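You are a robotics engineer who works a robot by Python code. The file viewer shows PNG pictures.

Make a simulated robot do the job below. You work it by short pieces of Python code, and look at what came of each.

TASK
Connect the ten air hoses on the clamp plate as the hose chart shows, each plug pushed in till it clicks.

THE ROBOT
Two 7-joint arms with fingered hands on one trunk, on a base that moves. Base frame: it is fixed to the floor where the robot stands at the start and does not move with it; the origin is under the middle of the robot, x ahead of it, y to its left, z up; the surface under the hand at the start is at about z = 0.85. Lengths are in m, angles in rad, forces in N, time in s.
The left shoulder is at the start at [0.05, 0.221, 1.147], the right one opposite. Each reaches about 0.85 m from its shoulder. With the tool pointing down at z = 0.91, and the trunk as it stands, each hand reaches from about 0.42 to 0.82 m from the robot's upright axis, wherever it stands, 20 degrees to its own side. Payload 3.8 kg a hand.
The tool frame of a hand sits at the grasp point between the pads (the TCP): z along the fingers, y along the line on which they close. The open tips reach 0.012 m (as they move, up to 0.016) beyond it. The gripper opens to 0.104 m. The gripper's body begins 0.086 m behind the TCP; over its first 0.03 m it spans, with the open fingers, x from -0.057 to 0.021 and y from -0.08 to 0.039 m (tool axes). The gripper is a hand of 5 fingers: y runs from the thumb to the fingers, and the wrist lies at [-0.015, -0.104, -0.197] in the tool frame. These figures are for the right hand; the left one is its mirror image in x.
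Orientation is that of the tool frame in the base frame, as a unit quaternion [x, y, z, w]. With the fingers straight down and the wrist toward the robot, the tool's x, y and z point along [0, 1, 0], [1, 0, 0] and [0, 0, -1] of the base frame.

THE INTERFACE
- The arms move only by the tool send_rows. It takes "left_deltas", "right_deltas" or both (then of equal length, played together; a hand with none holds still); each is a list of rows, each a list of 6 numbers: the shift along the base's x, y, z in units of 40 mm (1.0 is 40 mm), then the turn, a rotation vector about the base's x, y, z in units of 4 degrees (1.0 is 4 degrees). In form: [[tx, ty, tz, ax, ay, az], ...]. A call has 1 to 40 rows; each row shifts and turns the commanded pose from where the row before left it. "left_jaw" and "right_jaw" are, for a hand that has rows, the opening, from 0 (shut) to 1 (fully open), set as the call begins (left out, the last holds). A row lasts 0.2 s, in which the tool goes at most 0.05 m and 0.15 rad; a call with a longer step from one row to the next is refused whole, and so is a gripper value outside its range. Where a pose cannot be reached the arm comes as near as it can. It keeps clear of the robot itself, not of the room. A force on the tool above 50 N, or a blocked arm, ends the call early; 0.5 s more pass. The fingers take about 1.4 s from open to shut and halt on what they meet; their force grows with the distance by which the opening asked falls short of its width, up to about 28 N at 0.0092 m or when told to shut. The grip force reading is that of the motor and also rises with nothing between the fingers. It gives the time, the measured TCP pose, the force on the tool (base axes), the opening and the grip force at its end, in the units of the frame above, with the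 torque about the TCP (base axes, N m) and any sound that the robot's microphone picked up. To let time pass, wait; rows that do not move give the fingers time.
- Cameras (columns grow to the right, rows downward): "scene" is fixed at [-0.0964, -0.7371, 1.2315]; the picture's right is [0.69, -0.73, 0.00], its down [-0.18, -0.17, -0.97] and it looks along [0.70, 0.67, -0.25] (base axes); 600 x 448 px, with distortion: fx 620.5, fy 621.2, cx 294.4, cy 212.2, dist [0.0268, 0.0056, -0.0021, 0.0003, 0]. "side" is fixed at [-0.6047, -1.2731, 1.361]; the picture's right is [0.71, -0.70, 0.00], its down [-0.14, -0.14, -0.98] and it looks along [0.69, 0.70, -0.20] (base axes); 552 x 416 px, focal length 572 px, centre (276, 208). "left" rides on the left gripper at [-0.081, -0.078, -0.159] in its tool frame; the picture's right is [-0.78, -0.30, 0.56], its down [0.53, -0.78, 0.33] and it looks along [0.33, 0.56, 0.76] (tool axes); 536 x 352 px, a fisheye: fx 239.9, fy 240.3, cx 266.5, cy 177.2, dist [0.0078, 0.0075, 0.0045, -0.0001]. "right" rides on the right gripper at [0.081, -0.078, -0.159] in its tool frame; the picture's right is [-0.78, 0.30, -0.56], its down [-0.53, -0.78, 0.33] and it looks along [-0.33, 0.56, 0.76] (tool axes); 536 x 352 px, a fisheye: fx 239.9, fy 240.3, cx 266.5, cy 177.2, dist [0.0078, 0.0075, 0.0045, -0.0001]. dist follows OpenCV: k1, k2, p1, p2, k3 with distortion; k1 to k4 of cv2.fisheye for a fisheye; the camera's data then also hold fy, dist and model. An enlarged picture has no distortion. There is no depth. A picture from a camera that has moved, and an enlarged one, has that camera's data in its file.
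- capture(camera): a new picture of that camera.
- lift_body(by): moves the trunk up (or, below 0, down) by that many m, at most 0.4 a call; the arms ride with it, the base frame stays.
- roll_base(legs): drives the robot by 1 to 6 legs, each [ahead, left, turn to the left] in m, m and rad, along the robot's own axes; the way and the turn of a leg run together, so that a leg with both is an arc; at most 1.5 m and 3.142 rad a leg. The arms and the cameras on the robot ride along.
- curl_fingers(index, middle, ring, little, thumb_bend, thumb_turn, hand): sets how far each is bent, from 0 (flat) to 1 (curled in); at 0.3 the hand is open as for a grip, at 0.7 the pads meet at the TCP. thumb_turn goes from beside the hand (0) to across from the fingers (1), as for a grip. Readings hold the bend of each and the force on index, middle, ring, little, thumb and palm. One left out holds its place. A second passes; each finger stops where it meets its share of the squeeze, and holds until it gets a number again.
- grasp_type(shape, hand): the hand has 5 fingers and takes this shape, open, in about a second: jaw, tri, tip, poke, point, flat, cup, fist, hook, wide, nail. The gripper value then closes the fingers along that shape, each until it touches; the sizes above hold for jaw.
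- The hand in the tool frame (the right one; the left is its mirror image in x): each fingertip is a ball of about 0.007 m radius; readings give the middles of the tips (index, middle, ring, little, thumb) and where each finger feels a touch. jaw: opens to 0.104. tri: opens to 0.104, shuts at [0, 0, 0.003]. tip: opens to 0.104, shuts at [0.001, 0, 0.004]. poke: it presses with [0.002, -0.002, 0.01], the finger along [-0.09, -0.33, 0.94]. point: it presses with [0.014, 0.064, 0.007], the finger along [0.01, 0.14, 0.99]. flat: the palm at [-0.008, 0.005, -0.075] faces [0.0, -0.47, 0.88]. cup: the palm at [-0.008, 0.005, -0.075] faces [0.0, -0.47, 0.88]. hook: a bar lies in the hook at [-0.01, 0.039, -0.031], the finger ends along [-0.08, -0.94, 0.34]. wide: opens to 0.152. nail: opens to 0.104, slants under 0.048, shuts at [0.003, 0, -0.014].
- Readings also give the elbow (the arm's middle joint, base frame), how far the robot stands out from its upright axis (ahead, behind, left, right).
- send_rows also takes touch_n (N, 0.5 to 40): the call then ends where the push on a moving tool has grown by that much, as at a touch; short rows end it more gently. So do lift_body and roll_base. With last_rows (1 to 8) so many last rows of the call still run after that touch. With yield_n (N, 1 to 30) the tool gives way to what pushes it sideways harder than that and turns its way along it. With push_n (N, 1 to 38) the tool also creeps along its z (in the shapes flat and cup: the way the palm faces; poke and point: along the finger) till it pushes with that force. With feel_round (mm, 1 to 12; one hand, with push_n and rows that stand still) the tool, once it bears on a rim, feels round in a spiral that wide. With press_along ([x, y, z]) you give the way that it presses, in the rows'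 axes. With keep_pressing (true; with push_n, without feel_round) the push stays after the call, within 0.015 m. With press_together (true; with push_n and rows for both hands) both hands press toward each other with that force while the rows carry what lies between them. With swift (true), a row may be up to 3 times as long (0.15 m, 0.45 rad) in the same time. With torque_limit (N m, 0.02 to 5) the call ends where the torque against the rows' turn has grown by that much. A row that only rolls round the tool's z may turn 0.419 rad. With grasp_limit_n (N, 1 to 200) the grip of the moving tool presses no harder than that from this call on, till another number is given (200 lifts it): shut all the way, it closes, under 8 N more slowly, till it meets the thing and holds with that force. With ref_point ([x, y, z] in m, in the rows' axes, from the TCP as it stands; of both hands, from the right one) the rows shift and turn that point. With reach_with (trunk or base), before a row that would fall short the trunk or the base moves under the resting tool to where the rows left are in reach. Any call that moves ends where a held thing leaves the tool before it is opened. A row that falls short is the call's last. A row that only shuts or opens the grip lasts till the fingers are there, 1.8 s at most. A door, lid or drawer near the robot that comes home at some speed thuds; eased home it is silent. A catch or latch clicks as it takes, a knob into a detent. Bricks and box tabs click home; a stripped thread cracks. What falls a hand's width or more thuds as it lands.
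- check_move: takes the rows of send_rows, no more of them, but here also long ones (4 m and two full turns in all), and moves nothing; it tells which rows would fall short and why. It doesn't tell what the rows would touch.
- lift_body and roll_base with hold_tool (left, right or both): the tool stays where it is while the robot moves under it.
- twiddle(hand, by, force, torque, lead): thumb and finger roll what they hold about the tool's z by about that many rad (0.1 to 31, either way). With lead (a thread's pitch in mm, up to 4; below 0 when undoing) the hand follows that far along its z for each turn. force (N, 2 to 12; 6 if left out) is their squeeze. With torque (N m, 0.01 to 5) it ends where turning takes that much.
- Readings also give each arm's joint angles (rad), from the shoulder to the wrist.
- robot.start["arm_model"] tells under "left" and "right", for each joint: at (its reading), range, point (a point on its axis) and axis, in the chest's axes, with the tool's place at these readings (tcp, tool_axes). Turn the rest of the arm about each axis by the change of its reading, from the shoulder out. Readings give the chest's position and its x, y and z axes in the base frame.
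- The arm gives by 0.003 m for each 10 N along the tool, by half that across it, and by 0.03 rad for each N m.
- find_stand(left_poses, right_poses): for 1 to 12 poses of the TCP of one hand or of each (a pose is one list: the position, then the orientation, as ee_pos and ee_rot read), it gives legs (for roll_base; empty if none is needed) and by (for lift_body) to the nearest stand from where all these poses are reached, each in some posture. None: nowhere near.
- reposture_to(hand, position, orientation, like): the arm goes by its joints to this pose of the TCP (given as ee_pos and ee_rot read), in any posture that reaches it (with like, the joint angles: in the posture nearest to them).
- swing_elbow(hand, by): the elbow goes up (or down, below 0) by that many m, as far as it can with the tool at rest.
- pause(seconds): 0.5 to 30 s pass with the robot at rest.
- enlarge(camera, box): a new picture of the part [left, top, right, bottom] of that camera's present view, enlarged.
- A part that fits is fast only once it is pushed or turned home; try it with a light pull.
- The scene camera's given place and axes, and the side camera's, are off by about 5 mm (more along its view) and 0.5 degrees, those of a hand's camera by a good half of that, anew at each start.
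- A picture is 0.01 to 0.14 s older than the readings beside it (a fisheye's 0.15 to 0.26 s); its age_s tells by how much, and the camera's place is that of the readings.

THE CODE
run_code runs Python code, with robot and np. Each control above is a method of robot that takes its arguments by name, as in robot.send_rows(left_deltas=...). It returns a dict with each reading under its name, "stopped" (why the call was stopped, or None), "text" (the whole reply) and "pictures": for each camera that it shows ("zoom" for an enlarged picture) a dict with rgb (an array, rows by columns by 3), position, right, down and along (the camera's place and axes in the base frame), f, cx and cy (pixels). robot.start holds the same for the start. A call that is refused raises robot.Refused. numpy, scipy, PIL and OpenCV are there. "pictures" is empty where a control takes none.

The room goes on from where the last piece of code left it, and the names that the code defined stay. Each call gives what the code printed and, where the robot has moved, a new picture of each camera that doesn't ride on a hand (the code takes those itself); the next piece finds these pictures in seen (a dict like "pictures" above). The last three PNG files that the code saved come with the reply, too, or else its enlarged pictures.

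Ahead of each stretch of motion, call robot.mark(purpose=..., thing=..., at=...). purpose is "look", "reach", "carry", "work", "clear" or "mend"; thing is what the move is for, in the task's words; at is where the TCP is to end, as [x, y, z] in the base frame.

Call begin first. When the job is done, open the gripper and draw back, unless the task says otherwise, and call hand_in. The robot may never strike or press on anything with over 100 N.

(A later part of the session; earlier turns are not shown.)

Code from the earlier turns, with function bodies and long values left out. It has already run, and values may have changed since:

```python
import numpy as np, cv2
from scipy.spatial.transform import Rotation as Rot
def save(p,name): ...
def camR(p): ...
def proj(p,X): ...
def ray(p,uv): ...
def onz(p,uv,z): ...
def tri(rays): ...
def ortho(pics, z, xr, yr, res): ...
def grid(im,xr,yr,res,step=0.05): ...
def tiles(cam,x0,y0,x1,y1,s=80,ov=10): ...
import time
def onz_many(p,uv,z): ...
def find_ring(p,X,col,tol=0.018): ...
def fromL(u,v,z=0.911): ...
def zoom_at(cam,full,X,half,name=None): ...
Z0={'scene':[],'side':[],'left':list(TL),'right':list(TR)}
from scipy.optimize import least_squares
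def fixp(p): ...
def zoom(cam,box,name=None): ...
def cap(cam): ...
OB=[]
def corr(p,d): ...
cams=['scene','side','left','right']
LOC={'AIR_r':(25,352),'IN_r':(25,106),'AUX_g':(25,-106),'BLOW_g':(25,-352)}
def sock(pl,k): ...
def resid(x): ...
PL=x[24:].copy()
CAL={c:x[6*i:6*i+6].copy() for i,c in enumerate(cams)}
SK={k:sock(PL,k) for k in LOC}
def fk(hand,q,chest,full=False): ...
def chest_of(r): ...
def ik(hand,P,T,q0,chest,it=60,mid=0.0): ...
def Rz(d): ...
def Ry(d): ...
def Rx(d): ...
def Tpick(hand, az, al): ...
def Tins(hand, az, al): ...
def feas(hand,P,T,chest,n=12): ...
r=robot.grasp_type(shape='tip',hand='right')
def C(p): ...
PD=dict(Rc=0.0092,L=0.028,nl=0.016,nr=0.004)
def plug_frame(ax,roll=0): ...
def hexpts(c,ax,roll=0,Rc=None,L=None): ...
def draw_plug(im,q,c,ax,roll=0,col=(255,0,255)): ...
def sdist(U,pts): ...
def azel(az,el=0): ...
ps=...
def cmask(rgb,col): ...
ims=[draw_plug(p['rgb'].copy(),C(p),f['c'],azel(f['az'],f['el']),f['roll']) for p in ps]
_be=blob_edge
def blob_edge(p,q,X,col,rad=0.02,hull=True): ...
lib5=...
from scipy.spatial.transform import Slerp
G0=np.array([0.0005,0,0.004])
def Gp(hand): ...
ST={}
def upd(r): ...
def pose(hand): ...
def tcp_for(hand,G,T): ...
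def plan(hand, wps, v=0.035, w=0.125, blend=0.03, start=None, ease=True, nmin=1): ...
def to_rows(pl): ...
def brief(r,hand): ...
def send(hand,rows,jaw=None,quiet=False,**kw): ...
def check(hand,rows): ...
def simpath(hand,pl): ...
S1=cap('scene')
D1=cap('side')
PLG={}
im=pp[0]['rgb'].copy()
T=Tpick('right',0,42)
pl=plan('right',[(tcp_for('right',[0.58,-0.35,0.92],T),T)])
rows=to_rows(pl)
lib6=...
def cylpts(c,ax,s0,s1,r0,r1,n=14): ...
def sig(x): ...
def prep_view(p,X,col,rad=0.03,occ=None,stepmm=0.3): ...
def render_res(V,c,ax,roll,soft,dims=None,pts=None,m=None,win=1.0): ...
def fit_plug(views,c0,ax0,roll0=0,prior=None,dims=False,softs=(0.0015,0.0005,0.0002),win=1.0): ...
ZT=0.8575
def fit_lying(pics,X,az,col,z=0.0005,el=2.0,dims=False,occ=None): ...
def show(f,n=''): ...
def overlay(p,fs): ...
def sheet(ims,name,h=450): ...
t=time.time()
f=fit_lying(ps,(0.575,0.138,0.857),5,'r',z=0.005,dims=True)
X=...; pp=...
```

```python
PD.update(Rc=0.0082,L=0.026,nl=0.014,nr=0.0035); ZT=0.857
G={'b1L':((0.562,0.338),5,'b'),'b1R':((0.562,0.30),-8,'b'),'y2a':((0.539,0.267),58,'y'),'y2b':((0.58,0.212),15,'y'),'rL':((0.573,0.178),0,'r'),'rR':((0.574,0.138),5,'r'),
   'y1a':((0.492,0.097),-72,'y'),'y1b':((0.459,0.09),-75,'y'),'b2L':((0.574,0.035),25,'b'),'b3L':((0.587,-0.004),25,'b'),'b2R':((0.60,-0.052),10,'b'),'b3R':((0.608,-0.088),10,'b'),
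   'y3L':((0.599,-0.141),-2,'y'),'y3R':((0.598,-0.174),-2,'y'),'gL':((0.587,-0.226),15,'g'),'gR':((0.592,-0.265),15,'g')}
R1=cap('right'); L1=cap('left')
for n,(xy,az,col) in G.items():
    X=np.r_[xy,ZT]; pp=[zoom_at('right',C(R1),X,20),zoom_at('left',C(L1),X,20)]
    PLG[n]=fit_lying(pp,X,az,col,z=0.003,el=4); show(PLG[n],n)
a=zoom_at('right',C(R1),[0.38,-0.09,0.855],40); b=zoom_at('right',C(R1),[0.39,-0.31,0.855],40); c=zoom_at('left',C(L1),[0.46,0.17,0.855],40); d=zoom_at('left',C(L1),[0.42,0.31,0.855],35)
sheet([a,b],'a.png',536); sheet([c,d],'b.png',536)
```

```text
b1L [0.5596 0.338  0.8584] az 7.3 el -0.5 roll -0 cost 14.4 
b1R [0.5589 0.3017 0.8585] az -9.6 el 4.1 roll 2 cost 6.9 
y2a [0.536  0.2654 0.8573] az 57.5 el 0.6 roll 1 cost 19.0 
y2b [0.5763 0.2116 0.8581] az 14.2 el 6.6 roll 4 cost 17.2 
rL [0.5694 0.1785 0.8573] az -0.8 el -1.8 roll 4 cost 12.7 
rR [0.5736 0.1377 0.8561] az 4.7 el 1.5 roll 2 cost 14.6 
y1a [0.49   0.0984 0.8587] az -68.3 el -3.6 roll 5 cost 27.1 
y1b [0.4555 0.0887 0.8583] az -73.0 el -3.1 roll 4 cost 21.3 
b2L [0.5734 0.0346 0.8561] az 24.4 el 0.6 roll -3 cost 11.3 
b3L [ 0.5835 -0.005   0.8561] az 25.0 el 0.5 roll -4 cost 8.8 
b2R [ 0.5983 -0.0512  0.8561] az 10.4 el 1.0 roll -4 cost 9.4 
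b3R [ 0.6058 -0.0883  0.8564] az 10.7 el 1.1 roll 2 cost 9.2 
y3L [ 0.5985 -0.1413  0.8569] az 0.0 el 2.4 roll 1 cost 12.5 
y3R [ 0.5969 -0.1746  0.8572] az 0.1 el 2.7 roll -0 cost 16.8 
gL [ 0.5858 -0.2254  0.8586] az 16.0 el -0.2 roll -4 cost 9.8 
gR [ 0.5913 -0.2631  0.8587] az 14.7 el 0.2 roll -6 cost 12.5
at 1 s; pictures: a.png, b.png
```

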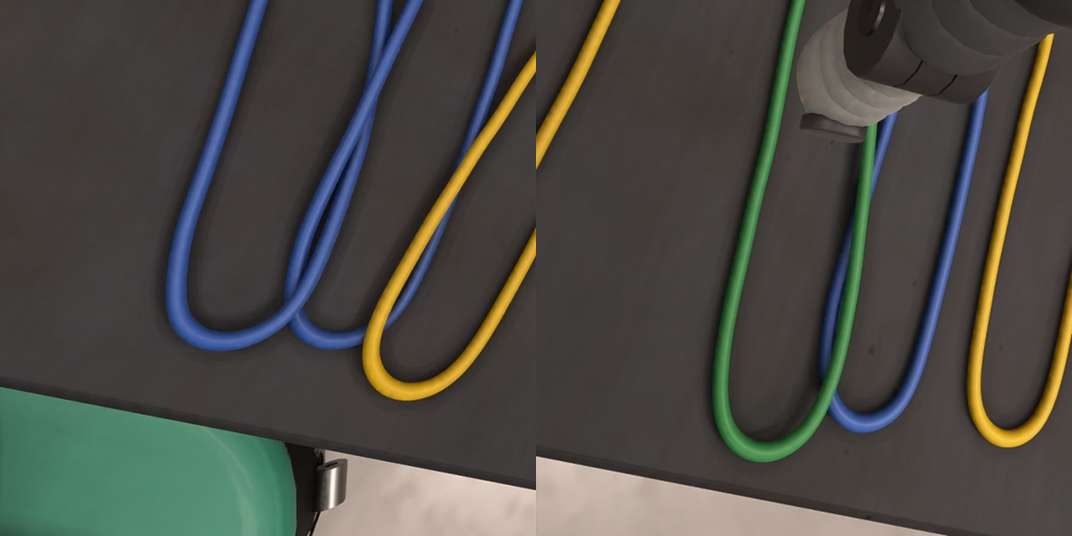

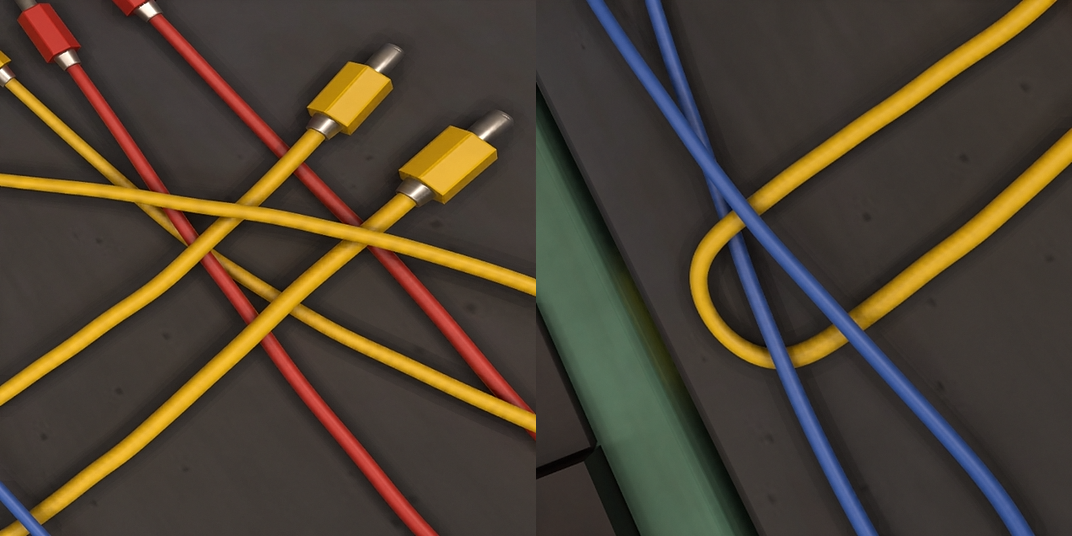

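```python
AL=40
f=PLG['b2R']; T=Tpick('right',f['az'],AL); Gt=np.r_[f['c'][:2],ZT]
Pg=tcp_for('right',Gt,T)
pl=plan('right',[(Pg+[-0.01,0,0.045],T)]); rows=to_rows(pl); print(len(rows),check('right',rows))
robot.mark(purpose='reach',thing='plug of a blue hose',at=list(map(float,Pg)))
r=send('right',rows,jaw=0.28); print(r['right_fingertips'],r['right_joint angles'],r['right_elbow'],r['chest position'])
R2=cap('right'); L2=cap('left'); save(R2,'a.png')
pr=zoom_at('right',C(R2),Gt+[0,0,0.015],60); pl_=zoom_at('left',C(L2),Gt+[0,0,0.02],40); sheet([overlay(pr,f),overlay(pl_,f)],'b.png',536)
```

```text
18 every row is in reach
right fingertips at the last pose, as now bent (base frame): [[0.576, 0.005, 0.905], [0.56, -0.061, 0.941], [0.564, -0.064, 0.959], [0.569, -0.064, 0.971], [0.597, -0.11, 0.906]]
t=4.9 ee_pos=[0.5855, -0.0522, 0.9079] wrist_force=[-0.4, 0.0, -0.2] ft_torque=[-0.03, -0.02, 0.02] finger_gap=0.0284 grip_force=0.0  {"right joints allow a turn about the tool's z of": [1.571, -3.665]}
[[0.0009, 0.0211, 0.0035], [-0.0087, -0.0042, -0.047], [-0.0258, -0.0079, -0.0549], [-0.0363, -0.0079, -0.0612], [0.0, -0.0218, 0.0025]] [1.283, 0.866, -1.34, 1.819, 1.342, -0.51, -1.176] [0.2486, -0.424, 1.0668] [0.0106, 0.0011, 1.1519]
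at 5 s; pictures: scene, side, a.png, b.png
```

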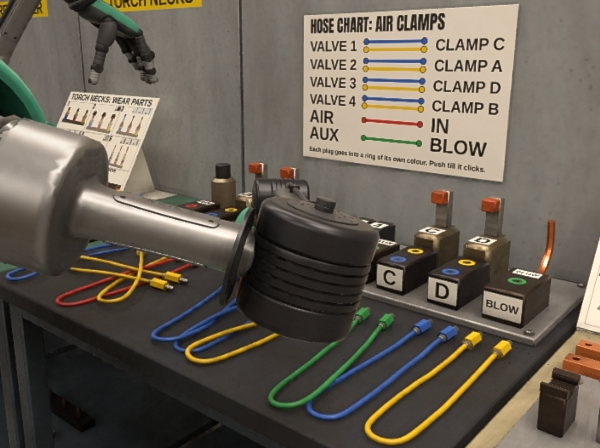

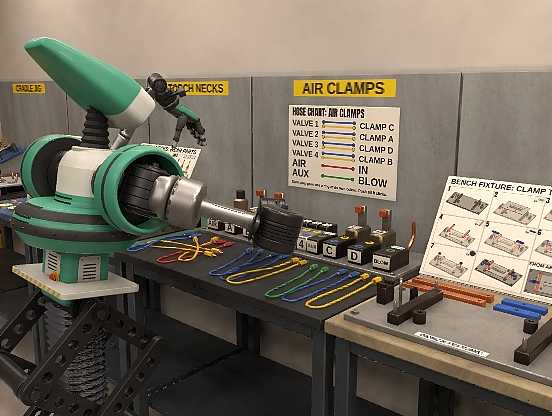

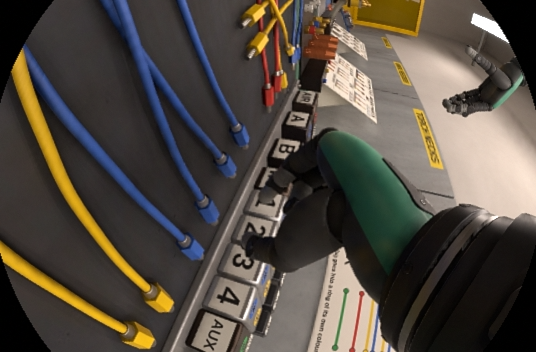

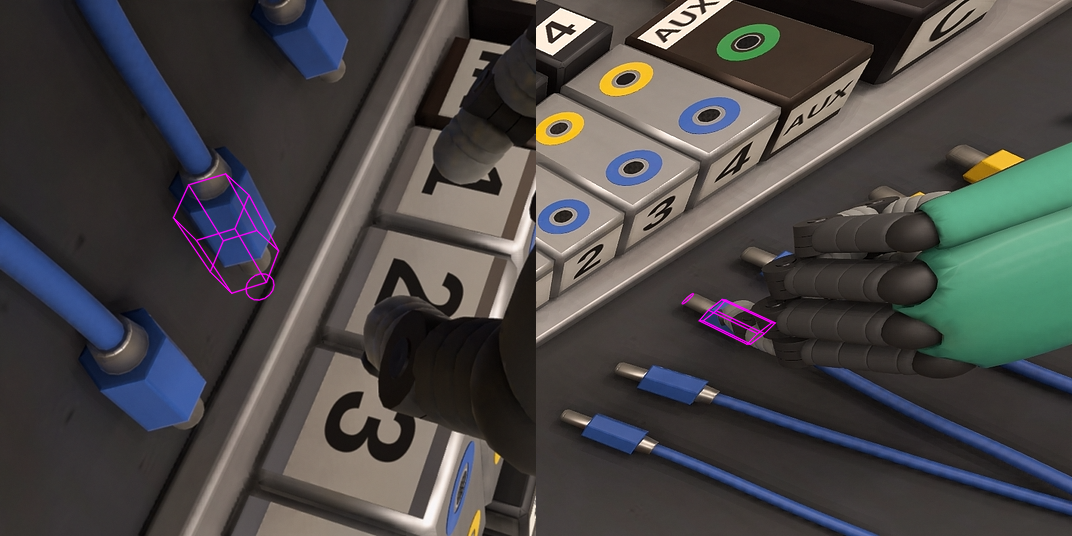

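```python
def tips_world(hand):
    P,T=pose(hand); return np.array(ST[hand+'_fingertips'])@T.T+P
def draw_tips(im,q,hand,rad=0.007):
    for X in tips_world(hand)[[0,4]]:
        u=proj(q,X); d=X-q['position']; d/=np.linalg.norm(d); _,a,b=plug_frame(d); an=np.arange(40)*np.pi/20
        U=proj(q,X+rad*(np.cos(an)[:,None]*a+np.sin(an)[:,None]*b))
        cv2.polylines(im,[np.round(U*16).astype(np.int32)],True,(0,255,255),1,cv2.LINE_AA,4)
    return im
P,T=pose('right')
pt=zoom_at('right',C(R2),P,40)
save(draw_tips(pt['rgb'].copy(),C(pt),'right'),'a.png')
print(R2['position'],T.T@(R2['position']-P),camR(R2)@T)
# plug observations in this view
POB=[]
def add_pob(n,p,col,guess=None):
    f0=PLG[n]; X=f0['c'] if guess is None else guess
    V=[prep_view(p,X,col)]; q=V[0]['q']; d=f0['c']-q['position']; d/=np.linalg.norm(d)
    pr=lambda c,a,ro:[(c-f0['c'])@d/0.001,np.degrees(a[2])/3,ro/0.05]+list((a-f0['ax'])/0.03)
    f=fit_plug(V,X,f0['ax'],0,pr,softs=(0.003,0.001,0.0002)); POB.append((p['cam'],n,{a:p[a] for a in p if a!='rgb'},proj(q,f['c'])))
    return f
ims=[]
for n,col in[('b2R','b'),('b3R','b'),('b3L','b'),('b2L','b'),('y3L','y'),('y3R','y'),('rR','r')]:
    p=zoom_at('right',C(R2),PLG[n]['c'],30); f=add_pob(n,p,col); print(n,np.round((f['c']-PLG[n]['c'])*1000,1),round(f['cost'],1)); ims.append(overlay(p,f))
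sheet(ims,'b.png',260)
```

```text
[ 0.4268 -0.1599  0.9488] [ 0.08176718 -0.07734116 -0.16059347] [[-0.77627119  0.29545321 -0.5568756 ]
 [-0.53476088 -0.77639809  0.33352181]
 [-0.33381706  0.55669866  0.7606923 ]]
b2R [-3.7  4.1 -2.2] 12.3
b3R [-2.9  3.9 -2.3] 11.2
b3L [-4.9  3.8 -2.2] 19.4
b2L [-5.8  3.8 -2.2] 40.9
y3L [-2.3  3.4 -2.2] 24.4
y3R [-1.7  3.1 -2.3] 31.0
rR [-8.4  4.9  1.3] 143.2
at 5 s; pictures: a.png, b.png
```

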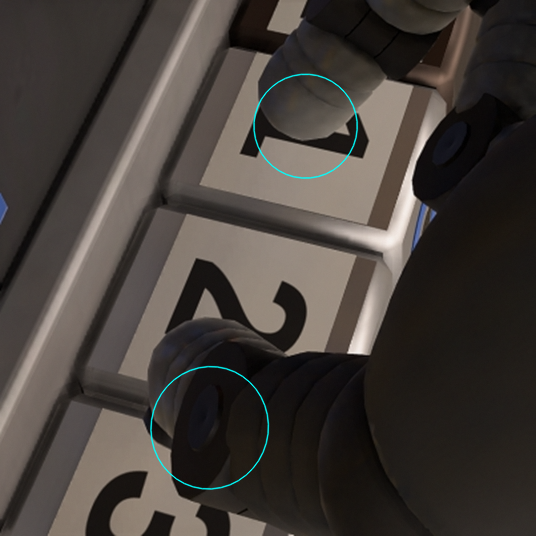

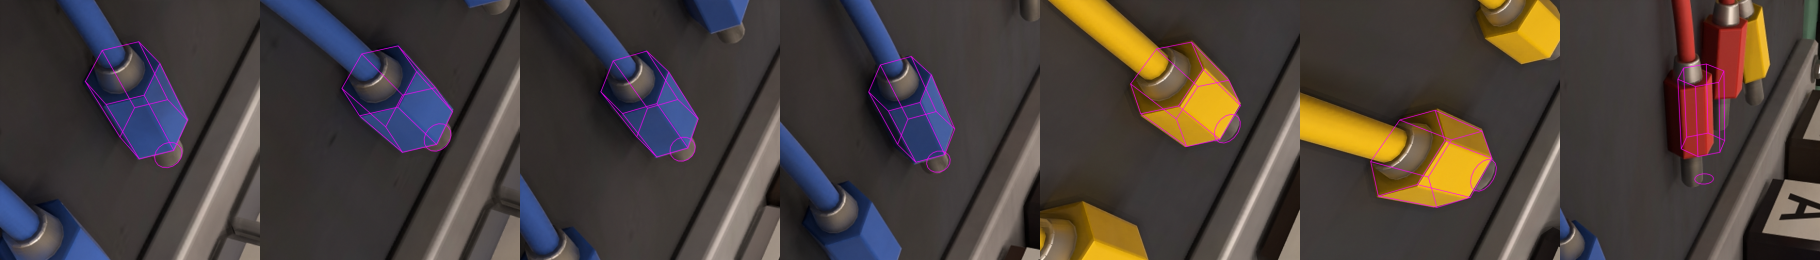

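```python
POB=[o for o in POB if o[1] not in('rR',)]
def best_tile(tl,X):
    c=[]
    for p in tl:
        u=proj(C(p),X); sc=p['f']/((X-p['position'])@p['along']); m=min(u[0],u[1],536-u[0],536-u[1])/sc
        if m>0.025 and sc>0: c.append((sc,p))
    return max(c,key=lambda a:a[0])[1] if c else None
for n in ['b2R','b3R','b3L','b2L','y3L','y3R','rR','rL','b1R','gL']:
    for cn in('left','right'):
        p=best_tile(Z0[cn],PLG[n]['c'])
        if p is not None: f=add_pob(n,p,n[0]); print(n,cn,np.round((f['c']-PLG[n]['c'])*1000,1),round(f['cost'],1))
tw=tips_world('right')
TOB=[('right',tw[0],{a:pt[a] for a in pt if a!='rgb'},np.array([309,90.])),('right',tw[4],{a:pt[a] for a in pt if a!='rgb'},np.array([210,381.]))]
def pkey(p): return tuple(np.round(p['position'],3))
def calibrate(verbose=True,tips=0.001,extra=None):
    global CAL,PL,SK
    names=sorted({o[1] for o in POB}); vk=sorted({pkey(o[2]) for o in OB+POB if o[0] in('left','right')})
    nb=29+2*len(names)
    def parts(x): return {c:x[6*i:6*i+6] for i,c in enumerate(cams)},x[24:28],x[28],x[29:nb].reshape(-1,2),x[nb:].reshape(-1,6)
    def resid(x,det=False):
        D,pl,zt,PP,VV=parts(x); r=[]; cache={}
        def one(cam,p,X,uv,s,pv=True):
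            k=(cam,pkey(p),pv)
            if k not in cache:
                d=D[cam]+(VV[vk.index(pkey(p))] if pv and cam in('left','right') else 0); q=corr(p,d); cache[k]=(q['position'],camR(q))
            o,R=cache[k]; c=R@(X-o); return (np.array([p['f']*c[0]/c[2]+p['cx'],p['f']*c[1]/c[2]+p['cy']])-uv)/p['f']*c[2]/s
        for cam,k,p,uv in OB: r+=list(one(cam,p,sock(pl,k),uv,0.0002 if cam in('left','right') else 0.0003))
        n1=len(r)
        for cam,n,p,uv in POB: r+=list(one(cam,p,np.r_[PP[names.index(n)],zt],uv,0.0004))
        n2=len(r)
        for cam,X,p,uv in TOB: r+=list(one(cam,p,X,uv,tips,False))
        n3=len(r)
        for c in cams:
            s=1 if c in('scene','side') else 0.6
            r+=list(D[c][:3]/(0.005*s))+list(D[c][3:]/(np.radians(0.5)*s))
        r+=list((VV/np.r_[[0.0005]*3,[0.0015]*3]).ravel())
        if extra: r+=list(extra(D,pl,zt))
        r=np.array(r)
        if det: print('rms rings %.2f plugs %.2f'%(np.std(r[:n1]),np.std(r[n1:n2])),'tips',np.round(r[n2:n3],1))
        return r
    x0=np.r_[np.concatenate([CAL[c] for c in cams]),PL,ZT,np.array([PLG[n]['c'][:2] for n in names]).ravel(),np.zeros(6*len(vk))]
    s=least_squares(resid,x0,x_scale=0.001,loss='soft_l1',f_scale=2); D,pl,zt,PP,VV=parts(s.x); resid(s.x,True)
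    sd=np.sqrt(np.diag(np.linalg.inv(s.jac.T@s.jac)))
    for c in cams: print(c,np.round(D[c]*[1e3,1e3,1e3,57.3,57.3,57.3],2))
    print('plate',np.round(pl,4),'zt',round(zt,4),'sd',np.round(sd[24:29]*1000,1)); print('views',np.round(VV*[1e3,1e3,1e3,57.3,57.3,57.3],2).tolist())
    return D,pl,zt,dict(zip(names,PP))
res_=calibrate(tips=1.0); print({n:np.round((res_[3][n]-PLG[n]['c'][:2])*1000,1) for n in res_[3]})
res_=calibrate(); print({n:np.round((res_[3][n]-PLG[n]['c'][:2])*1000,1) for n in res_[3]})
```

```text
b2R left [-0.1  0.   0.3] 8.9
b2R right [-0.1 -0.5  0.2] 42.8
b3R left [-0.1  0.1  0.3] 6.4
b3R right [-0.2 -0.1  0.3] 12.4
b3L left [-0.2  0.   0.3] 9.4
b3L right [-0.  -0.1  0.4] 18.7
b2L left [-0.2  0.1  0.3] 10.1
b2L right [ 0.  -0.2  0.4] 17.0
y3L left [-0.1  0.2  0.4] 9.3
y3L right [-0.3 -0.1  0.5] 18.0
y3R left [-0.1  0.2  0.3] 12.9
y3R right [-0.2 -0.1  0.4] 20.3
rR left [-0.3  0.2  0.5] 17.4
rR right [-0.1 -0.1  0.2] 12.1
rL left [-0.2  0.1  0.5] 19.1
rL right [ 0.3 -0.2  0.2] 47.9
b1R left [-0.2  0.   0.2] 8.8
b1R right [-0.   0.1  0. ] 25.7
gL left [0.1 0.2 0.1] 14.8
gL right [-0.3  0.  -0. ] 5.4
rms rings 0.27 plugs 0.65 tips [0. 0. 0. 0.]
scene [-4.5   5.3   7.8  -0.05  0.14  0.03]
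side [-1.78  0.86  2.68 -0.27  0.11 -0.01]
left [ 2.61  2.94 -5.08 -0.35  0.25  0.32]
right [-0.45  3.61 -0.73 -0.09  0.25  0.2 ]
plate [ 0.6889 -0.0377  0.9099  0.0533] zt 0.8556 sd [1.  1.2 1.9 2.4 1.9]
views [[-0.23, -0.11, 0.2, 0.09, -0.06, -0.08], [0.22, 0.2, -0.22, -0.11, 0.08, 0.11], [0.07, 0.07, -0.11, -0.02, 0.02, 0.02]]
{'b1R': array([-2.5,  0.6]), 'b2L': array([-3.4, -0.5]), 'b2R': array([-3.4, -0.7]), 'b3L': array([-3.4, -0.5]), 'b3R': array([-3.3, -0.6]), 'gL': array([-3. , -1.8]), 'rL': array([-2.7, -0.4]), 'rR': array([-3.2, -0.5]), 'y3L': array([-3.2, -0.7]), 'y3R': array([-3.2, -0.8])}
rms rings 0.27 plugs 0.65 tips [-0.4  0.3  0.4  0.6]
scene [-4.6   4.55  6.75 -0.05  0.16  0.04]
side [-1.92  0.31  1.94 -0.26  0.13 -0.01]
left [ 2.67  2.5  -6.32 -0.33  0.25  0.33]
right [ 0.31  4.34 -1.65 -0.09  0.27  0.23]
plate [ 0.6885 -0.0385  0.9111  0.0529] zt 0.8567 sd [0.8 0.8 1.  2.3 1. ]
views [[-0.17, -0.2, 0.26, 0.11, -0.05, -0.08], [0.18, 0.09, -0.27, -0.09, 0.08, 0.11], [0.07, 0.06, -0.12, -0.02, 0.02, 0.02]]
{'b1R': array([-2.8, -0.2]), 'b2L': array([-3.8, -1.3]), 'b2R': array([-3.8, -1.5]), 'b3L': array([-3.8, -1.3]), 'b3R': array([-3.7, -1.4]), 'gL': array([-3.5, -2.6]), 'rL': array([-3. , -1.2]), 'rR': array([-3.5, -1.3]), 'y3L': array([-3.6, -1.5]), 'y3R': array([-3.6, -1.6])}
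at 5 s; pictures: none, as the robot has not moved
```

```python
def adopt(res):
    global CAL,PL,SK,ZT
    CAL={c:res[0][c].copy() for c in cams}; PL=res[1].copy(); SK={k:sock(PL,k) for k in LOC}
adopt(res_)
for n in PLG:
    if n in res_[3]: PLG[n]['c']=np.r_[res_[3][n],ZT]
    else: PLG[n]['c']=np.r_[PLG[n]['c'][:2]+[-0.0035,-0.0014],ZT]
f=PLG['b2R']; T=Tpick('right',f['az'],AL); Gt=f['c']-0.002*azel(f['az'])+[0,0,0.001]
Pg=tcp_for('right',Gt,T); print(Pg)
pl=plan('right',[(Pg+[0,0,0.02],T),(Pg,T,0.012)],v=0.025)
r=send('right',to_rows(pl)); print(r['right_finger forces'], tips_world('right')[[0,4]])
R2=cap('right'); pt=zoom_at('right',C(R2),Gt,40); pl_=zoom_at('left',C(L2),Gt+[0,0,0.01],30)
sheet([draw_tips(overlay(pt,f),C(pt),'right'),draw_tips(overlay(pl_,f),C(pl_),'right')],'b.png',536)
```

```text
[ 0.58985037 -0.05356419  0.86095417]
t=6.2 ee_pos=[0.5899, -0.054, 0.8605] wrist_force=[0.8, -0.5, 1.4] ft_torque=[0.03, -0.02, -0.01] finger_gap=0.0283 grip_force=0.0  {'right_touch': [[0.0028, 0.0224, 0.0132], None, None, None, None], "right joints allow a turn about the tool's z of": [1.396, -3.665]}
[1.0, 0.1, 0.0, 0.0, 0.2, 0.0] [[ 0.58817129 -0.03286735  0.85755166]
 [ 0.5957064  -0.07510027  0.85890176]]
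at 6 s; pictures: scene, side, b.png
```

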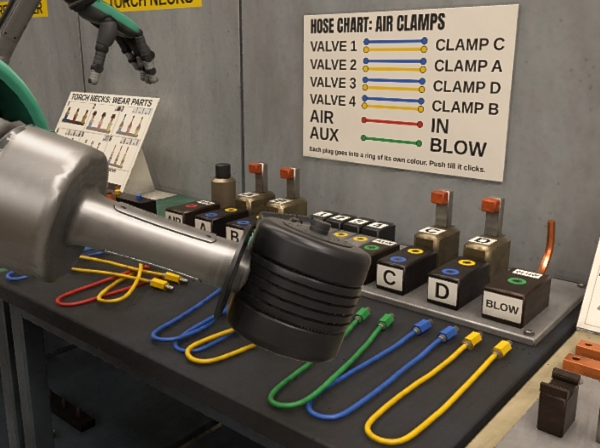

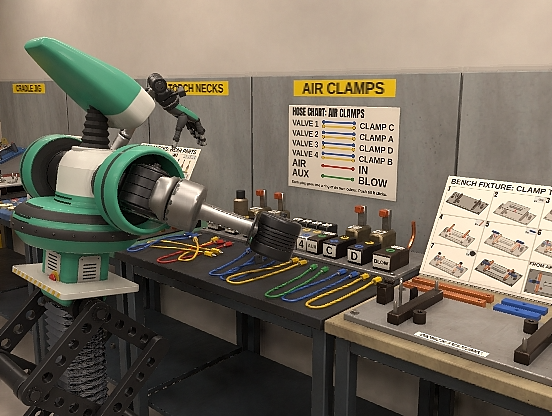

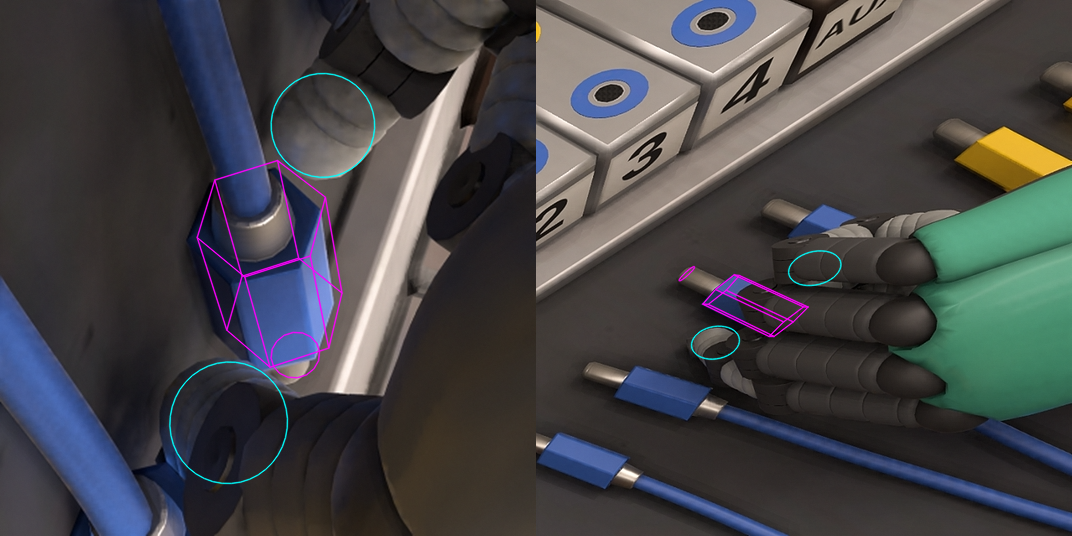

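```python
r=send('right',[[0]*6],jaw=0.0); print(r['right_finger forces'], r['right_fingertips'], tips_world('right')[[0,4]])
pt=zoom_at('right',C(R2),Gt,40); pl_=zoom_at('left',C(L2),Gt+[0,0,0.01],30)
sheet([draw_tips(overlay(pt,f),C(pt),'right'),draw_tips(overlay(pl_,f),C(pl_),'right')],'b.png',536)
```

```text
t=7.0 ee_pos=[0.5896, -0.0537, 0.8609] wrist_force=[-0.7, -0.5, 3.0] ft_torque=[0.04, 0.01, 0.0] finger_gap=0.007 grip_force=9.4  {'left_mean force': [-0.13, 0.15, -0.4], 'right_mean force': [0.13, 0.23, 1.72], 'right_touch': [[0.0015, 0.0124, 0.0098], None, None, None, [0.0011, -0.0107, 0.006]], "right joints allow a turn about the tool's z of": [1.396, -3.665]}
[3.4, 0.0, 0.1, 0.0, 1.8, 0.1] [[0.0005, 0.0135, 0.0053], [-0.0087, -0.0042, -0.047], [-0.0258, -0.0079, -0.0549], [-0.0363, -0.0079, -0.0612], [-0.0002, -0.0168, 0.0039]] [[ 0.59084805 -0.03974929  0.85710394]
 [ 0.59568804 -0.0696661   0.85855277]]
at 7 s; pictures: scene, side, b.png
```

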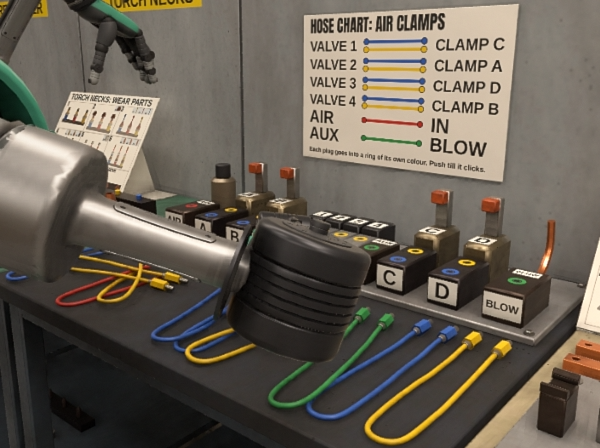

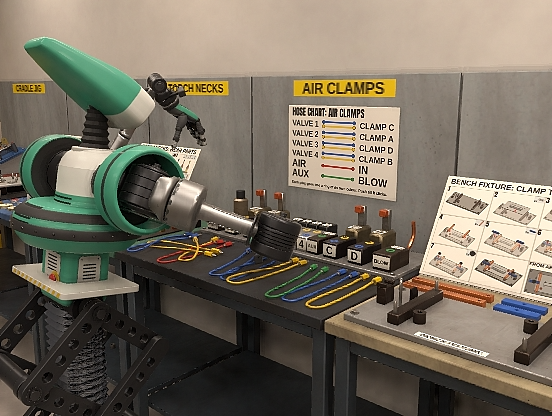

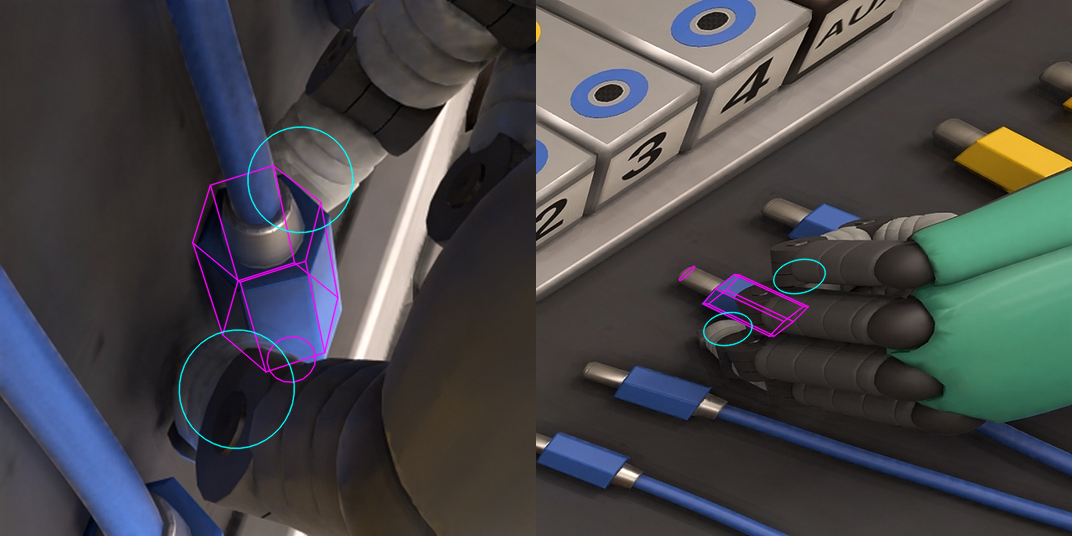

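```python
def Td(k,az,h,hand='right'): 
    T=Tins(hand,az,AL); return tcp_for(hand,SK[k]+[0,0,h],T),T
robot.mark(purpose='carry',thing='plug of a blue hose to clamp D',at=list(map(float,Td('D_b',55,0.015)[0])))
P,T=pose('right')
pl=plan('right',[(P+[0,0,0.01],T,0.008),(P+[0,0,0.05],T)],v=0.025)
r=send('right',to_rows(pl)); print(r['right_finger forces'], r['right_fingertips'])
R2=cap('right'); P,T=pose('right'); pt=zoom_at('right',C(R2),P,40); pl_=zoom_at('left',C(L2),P+[-0.05,0,-0.02],60)
sheet([draw_tips(pt['rgb'].copy(),C(pt),'right'),pl_],'b.png',536); save(R2,'a.png')
```

```text
t=8.4 ee_pos=[0.5897, -0.0535, 0.9107] wrist_force=[-0.1, -0.3, 0.1] ft_torque=[0.01, 0.04, 0.0] finger_gap=0.0072 grip_force=12.7  {'right_touch': [[0.0009, 0.0062, 0.0046], None, None, None, [0.0012, -0.0091, 0.004]], "right joints allow a turn about the tool's z of": [1.571, -3.665]}
[12.3, 0.1, 0.0, 0.1, 12.3, 0.0] [[0.0011, 0.0101, 0.0042], [-0.0088, -0.0028, -0.0586], [-0.0251, -0.0068, -0.0652], [-0.037, -0.0066, -0.0699], [0.0001, -0.0139, 0.0028]]
at 9 s; pictures: scene, side, b.png, a.png
```

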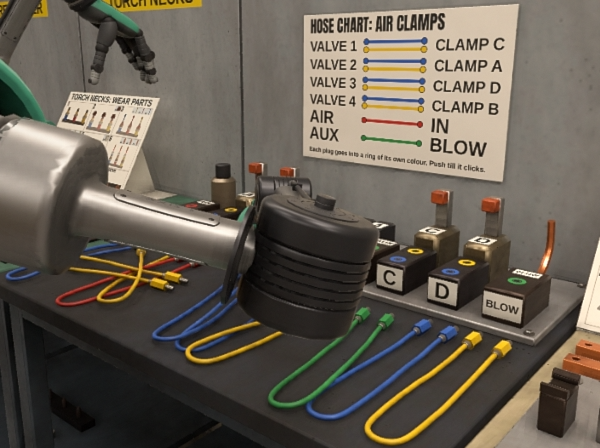

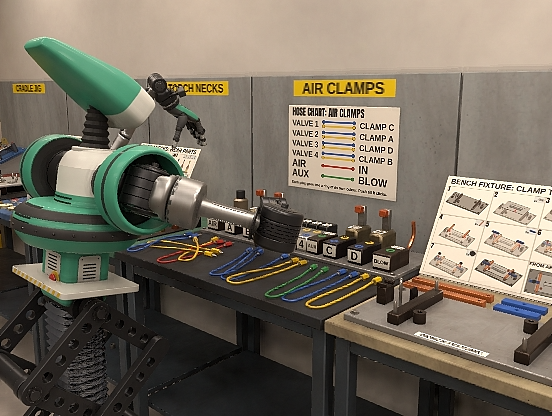

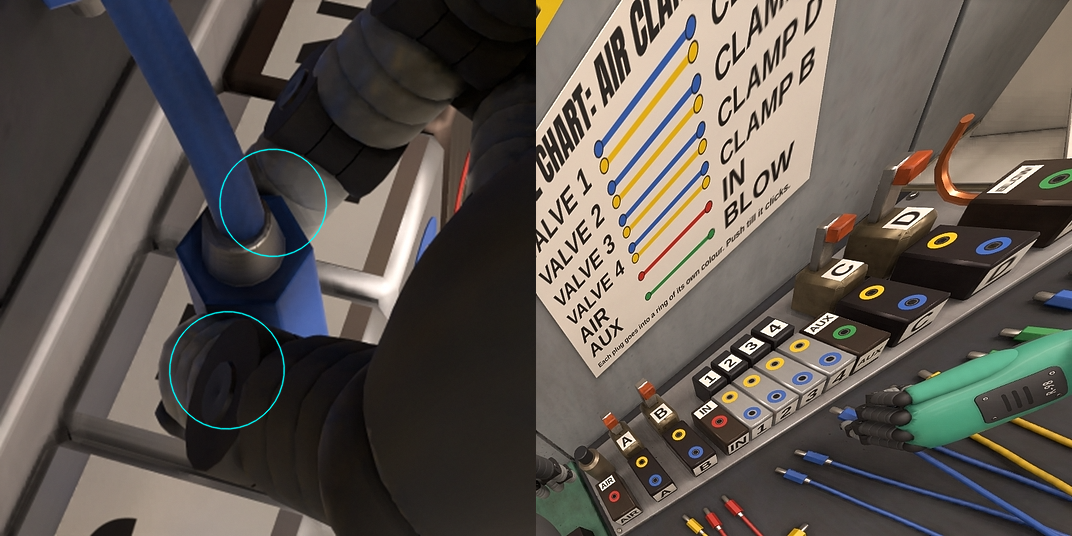

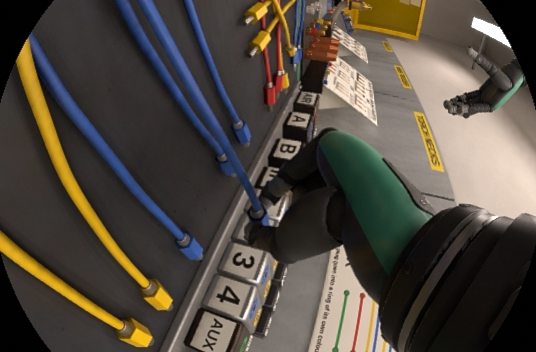

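```python
def finger_occ(hand):
    P,T=pose(hand); t=np.array(ST[hand+'_fingertips']); W=lambda a:P+T@np.array(a,float); sx=1 if hand=='right' else -1
    return [(W(t[4]),W(t[4]+[0,-0.012,-0.03]),0.011),(W(t[4]+[0,-0.012,-0.03]),W([0,-0.04,-0.09]),0.017)]
def ax_tool(hand,al=None):
    a=np.radians(AL if al is None else al); return np.array([-np.sin(a)*(1 if hand=='right' else -1),0,np.cos(a)])
def fit_held(hand,pics,col,win=0.6,g0=None,sa=0.15):
    P,T=pose(hand); t=np.array(ST[hand+'_fingertips']); mid=(t[0]+t[4])/2
    a0=T@ax_tool(hand); c0=P+T@mid+0.002*a0
    if g0 is not None: c0=P+T@g0[0]; a0=T@g0[1]
    V=[prep_view(p,c0,col,occ=finger_occ(hand)) for p in pics]
    pr=lambda c,a,ro:list((c-c0)/0.004)+list((a-a0)/sa)
    fs=[fit_plug(V,c0,a0,ro,pr,softs=(0.001,0.0004,0.0002),win=win) for ro in (0,0.35,0.7)]
    f=min(fs,key=lambda f:f['cost']); f['ct']=T.T@(f['c']-P); f['at']=T.T@f['ax']
    print('held: centre(mm, tool)',np.round(f['ct']*1000,1),'tips mid',np.round(mid*1000,1),'axis',np.round(f['at'],3),'tilt %.1f side %.1f'%(np.degrees(np.arctan2(abs(f['at'][0]),f['at'][2])),np.degrees(np.arcsin(f['at'][1]))),'costs',[round(a['cost'],1) for a in fs])
    return f
pt=zoom_at('right',C(R2),P,25); pl_=zoom_at('left',C(L2),P,18)
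fh=fit_held('right',[pt],'b'); sheet([overlay(pt,fh),overlay(pl_,fh),pl_],'b.png',536)
for az in (45,60,75):
    Pt,Tt=Td('D_b',az,0.06)
    pl=plan('right',[(Pt,Tt)]); rows=to_rows(pl); print(az,len(rows),np.round(np.sum(rows,0)[3:]*4),check('right',rows))
    o=simpath('right',pl); print(np.round(o[-1][0],2),max(a[1] for a in o))
```

```text
held: centre(mm, tool) [-3.1 -3.   4.7] tips mid [ 0.6 -1.9  3.5] axis [-0.666  0.164  0.728] tilt 42.5 side 9.4 costs [np.float64(8.4), np.float64(8.4), np.float64(7.8)]
45 24 [ 100.   52. -108.] every row is in reach
right fingertips at the last pose, as now bent (base frame): [[0.709, -0.306, 0.973], [0.666, -0.332, 1.014], [0.652, -0.341, 1.008], [0.643, -0.35, 1.005], [0.691, -0.291, 0.972]]
[ 0.89  0.66 -0.38  1.52  0.52 -1.16  1.31] 7.456834748676909e-05
60 23 [ 88.  62. -98.] every row is in reach
right fingertips at the last pose, as now bent (base frame): [[0.711, -0.305, 0.972], [0.677, -0.341, 1.013], [0.665, -0.353, 1.008], [0.659, -0.364, 1.004], [0.69, -0.295, 0.971]]
[ 1.15  0.93 -0.83  1.39  1.07 -0.86  1.1 ] 4.491224894276648e-05
75 21 [ 76.  70. -88.] every row is in reach
right fingertips at the last pose, as now bent (base frame): [[0.712, -0.301, 0.972], [0.688, -0.345, 1.013], [0.68, -0.36, 1.007], [0.676, -0.372, 1.003], [0.688, -0.297, 0.971]]
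[ 1.4   0.94 -1.16  1.17  1.64 -0.77  0.57] 6.622235179502423e-05
at 9 s; pictures: scene, side, b.png
```

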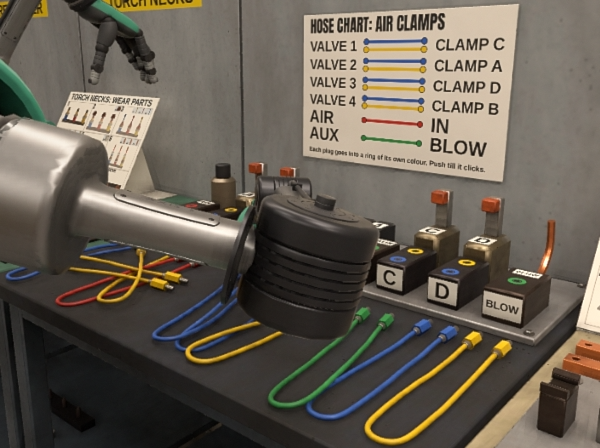

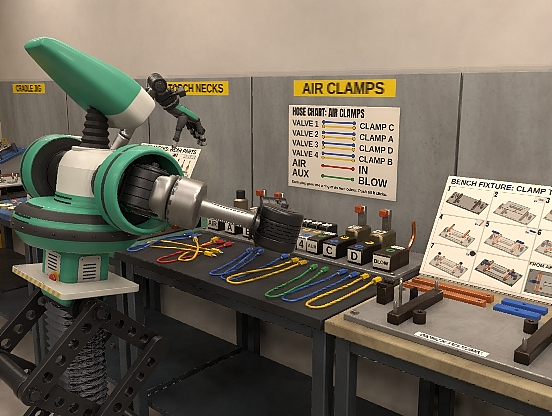

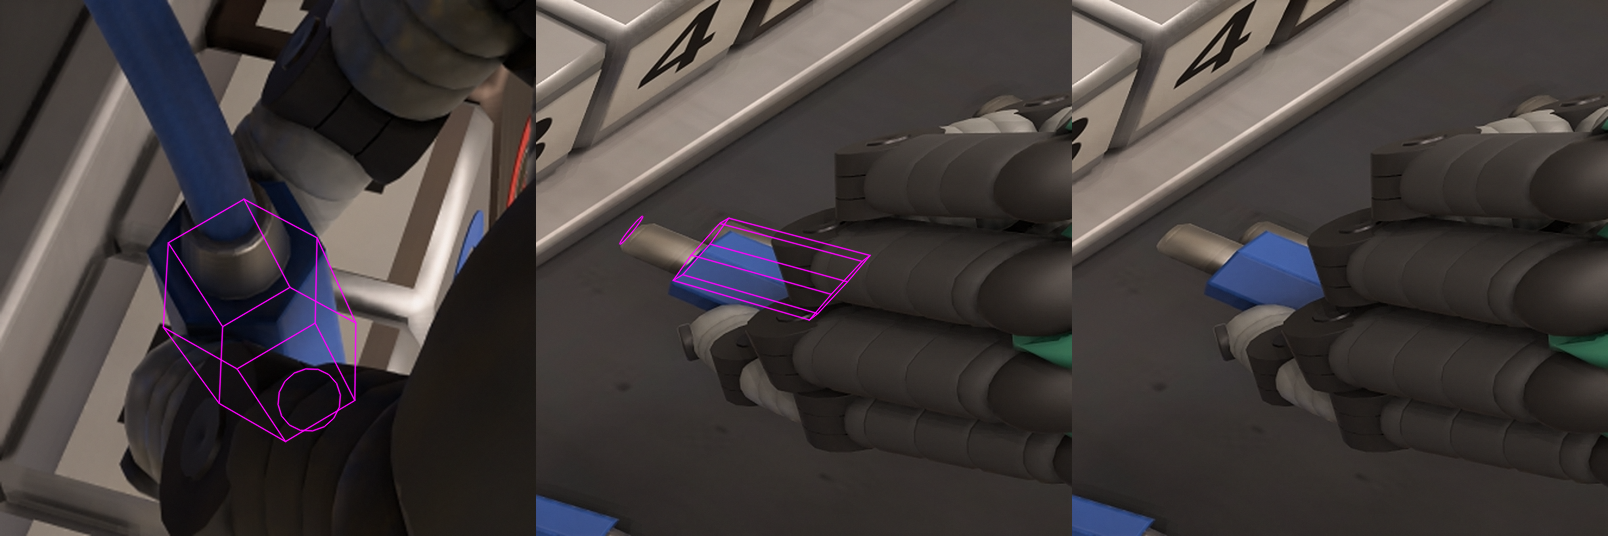

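```python
def cmask(rgb,col):
    h=cv2.cvtColor(cv2.GaussianBlur(rgb,(0,0),0.6),cv2.COLOR_RGB2HSV).astype(int); H,S,V=h[...,0],h[...,1],h[...,2]
    if col=='b': m=(H>100)&(H<128)&(S>80)&(V>20)
    if col=='y': m=(H>15)&(H<34)&(S>140)&(V>35)
    if col=='r': m=((H<8)|(H>172))&(S>135)&(V>28)
    if col=='g': m=(H>45)&(H<88)&(S>80)&(V>20)
    return m.astype(np.uint8)
fh=fit_held('right',[pt,pl_],'b'); sheet([overlay(pt,fh),overlay(pl_,fh)],'b.png',536)
def mixT(T0,T1,u): return Slerp([0,1],Rot.from_matrix([T0,T1]))(u).as_matrix()
P,T=pose('right'); Pt,Tt=Td('D_b',60,0.027+0.022)
pl=plan('right',[([0.615,-0.13,0.965],mixT(T,Tt,0.35)),(Pt+[-0.015,0.02,0.012],mixT(T,Tt,0.92)),(Pt,Tt)],v=0.03,w=0.125); rows=to_rows(pl); print(len(rows))
r=send('right',rows); print(r['right_finger forces'], r['right_fingertips'],r['right_joint angles'])
R2=cap('right'); P,T=pose('right'); pt=zoom_at('right',C(R2),P,30); pl_=zoom_at('left',C(L2),P,14); ps_=zoom_at('scene',C(S1),P,40)
sheet([pt,pl_,ps_],'c.png',480); save(R2,'a.png')
```

```text
held: centre(mm, tool) [-1.1 -0.7  5.5] tips mid [ 0.6 -1.9  3.5] axis [-0.626  0.123  0.77 ] tilt 39.1 side 7.0 costs [np.float64(29.7), np.float64(29.7), np.float64(29.7)]
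23
t=13.7 ee_pos=[0.7019, -0.3039, 0.963] wrist_force=[-0.5, 0.5, 0.3] ft_torque=[-0.03, -0.02, 0.02] finger_gap=0.0077 grip_force=12.7  {'right_touch': [[0.0016, 0.006, 0.0044], None, None, None, [0.0016, -0.0076, 0.0024]], "right joints allow a turn about the tool's z of": [1.396, -1.396]}
[12.3, 0.1, 0.1, 0.1, 13.1, 0.0] [[0.0013, 0.011, 0.0041], [-0.009, -0.0017, -0.0586], [-0.0251, -0.0036, -0.0658], [-0.0372, -0.0054, -0.0694], [0.002, -0.013, 0.0027]] [1.117, 0.909, -0.794, 1.388, 1.04, -0.867, 1.1]
at 14 s; pictures: scene, side, b.png, c.png, a.png
```

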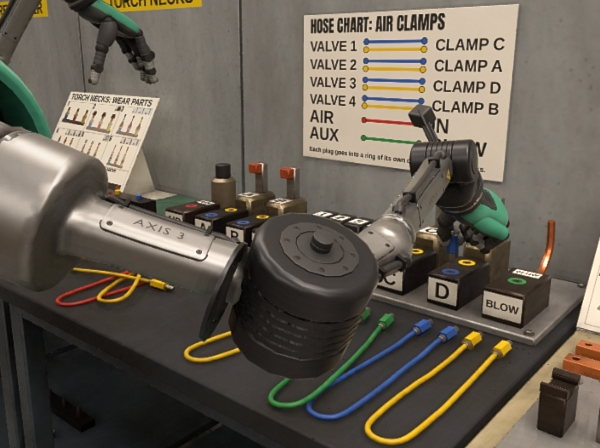

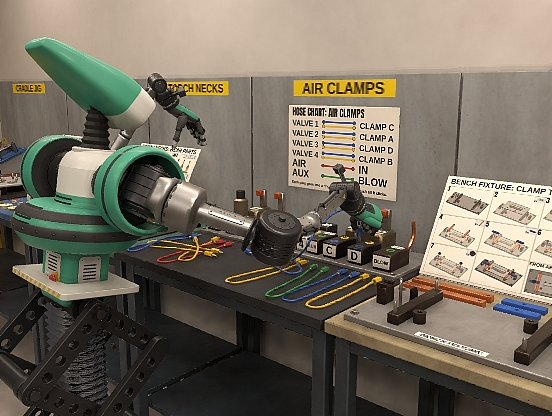

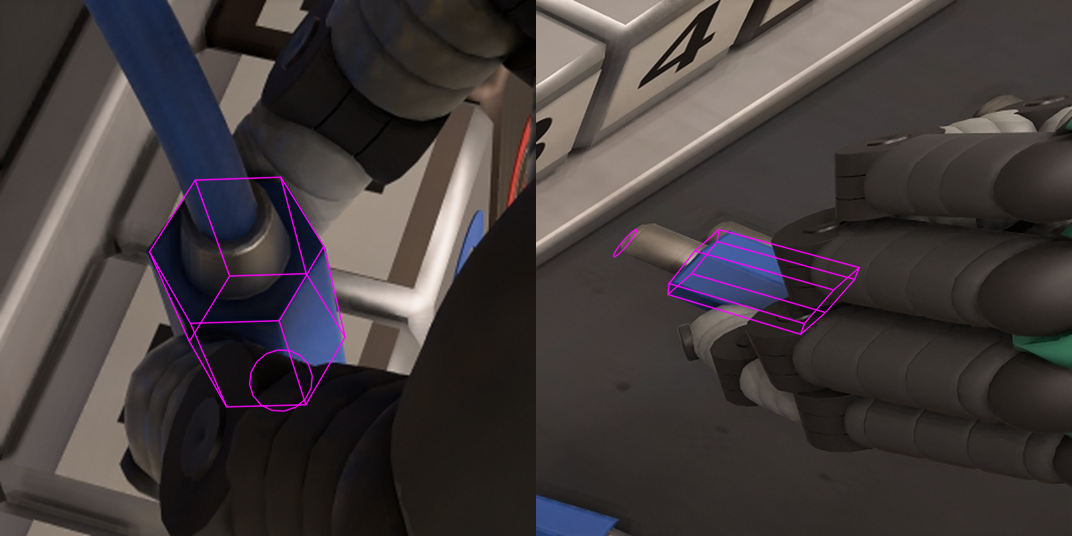

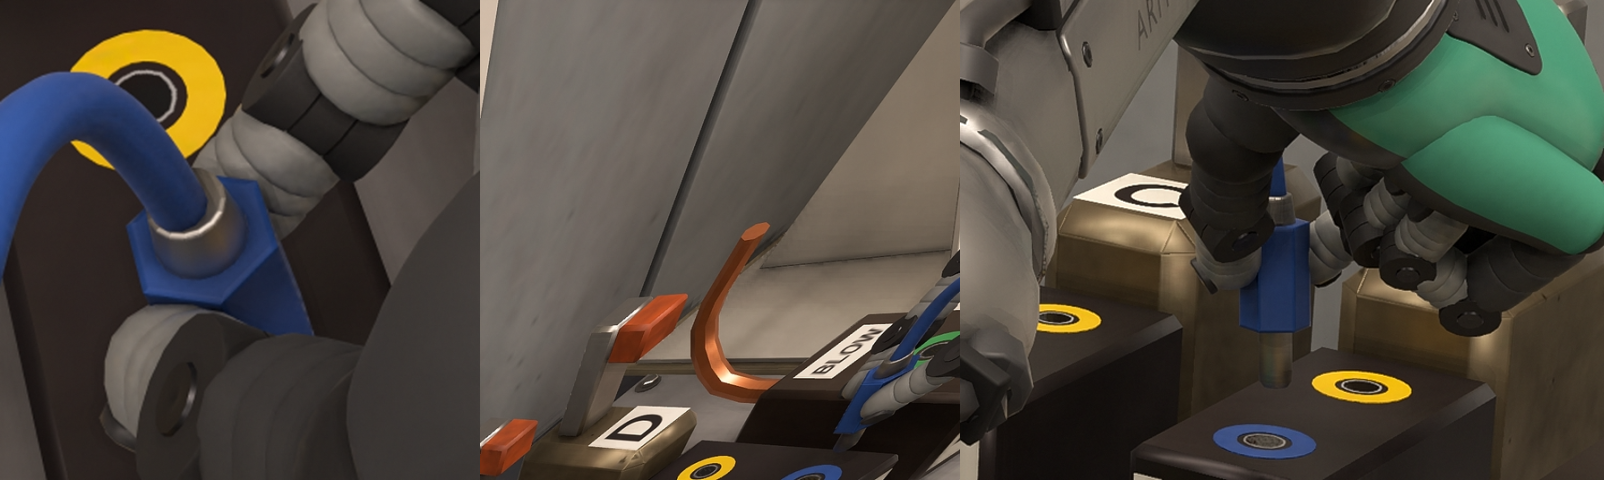

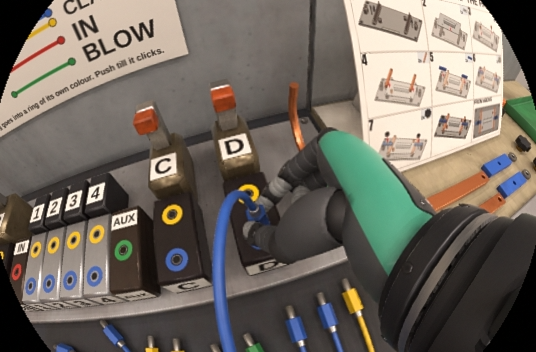

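```python
ps_=zoom_at('scene',C(S1),P+[0,0,-0.015],37)
fh=fit_held('right',[pt,ps_],'b',win=0.8)
tipw=fh['c']+fh['ax']*(0.013+0.014); print('tip',tipw,'ax',fh['ax'],'socket',SK['D_b'])
def draw_sock(im,p,k):
    an=np.arange(40)*np.pi/20
    for rr in(0.0125,0.004):
        U=proj(C(p),SK[k]+rr*np.c_[np.cos(an),np.sin(an),0*an]); cv2.polylines(im,[np.round(U*16).astype(np.int32)],True,(0,255,0),1,cv2.LINE_AA,4)
    return im
sheet([draw_sock(overlay(pt,fh),pt,'D_y'),draw_sock(overlay(ps_,fh),ps_,'D_b'),overlay(pl_,fh)],'c.png',480)
a=zoom('left',[390,20,536,260]); b=zoom('right',[60,180,330,352]); c=zoom('side',[200,170,420,335]); sheet([a,b,c],'b.png',536)
```

```text
held: centre(mm, tool) [-3.9 -2.6  9.9] tips mid [ 1.6 -1.   3.4] axis [-0.75  -0.091  0.655] tilt 48.8 side -5.2 costs [np.float64(13.2), np.float64(14.7), np.float64(13.2)]
tip [ 0.69704793 -0.30211401  0.92636082] ax [-0.16000212 -0.08976898 -0.98302637] socket [ 0.70238623 -0.30012215  0.91105149]
at 20 s; pictures: c.png, b.png
```

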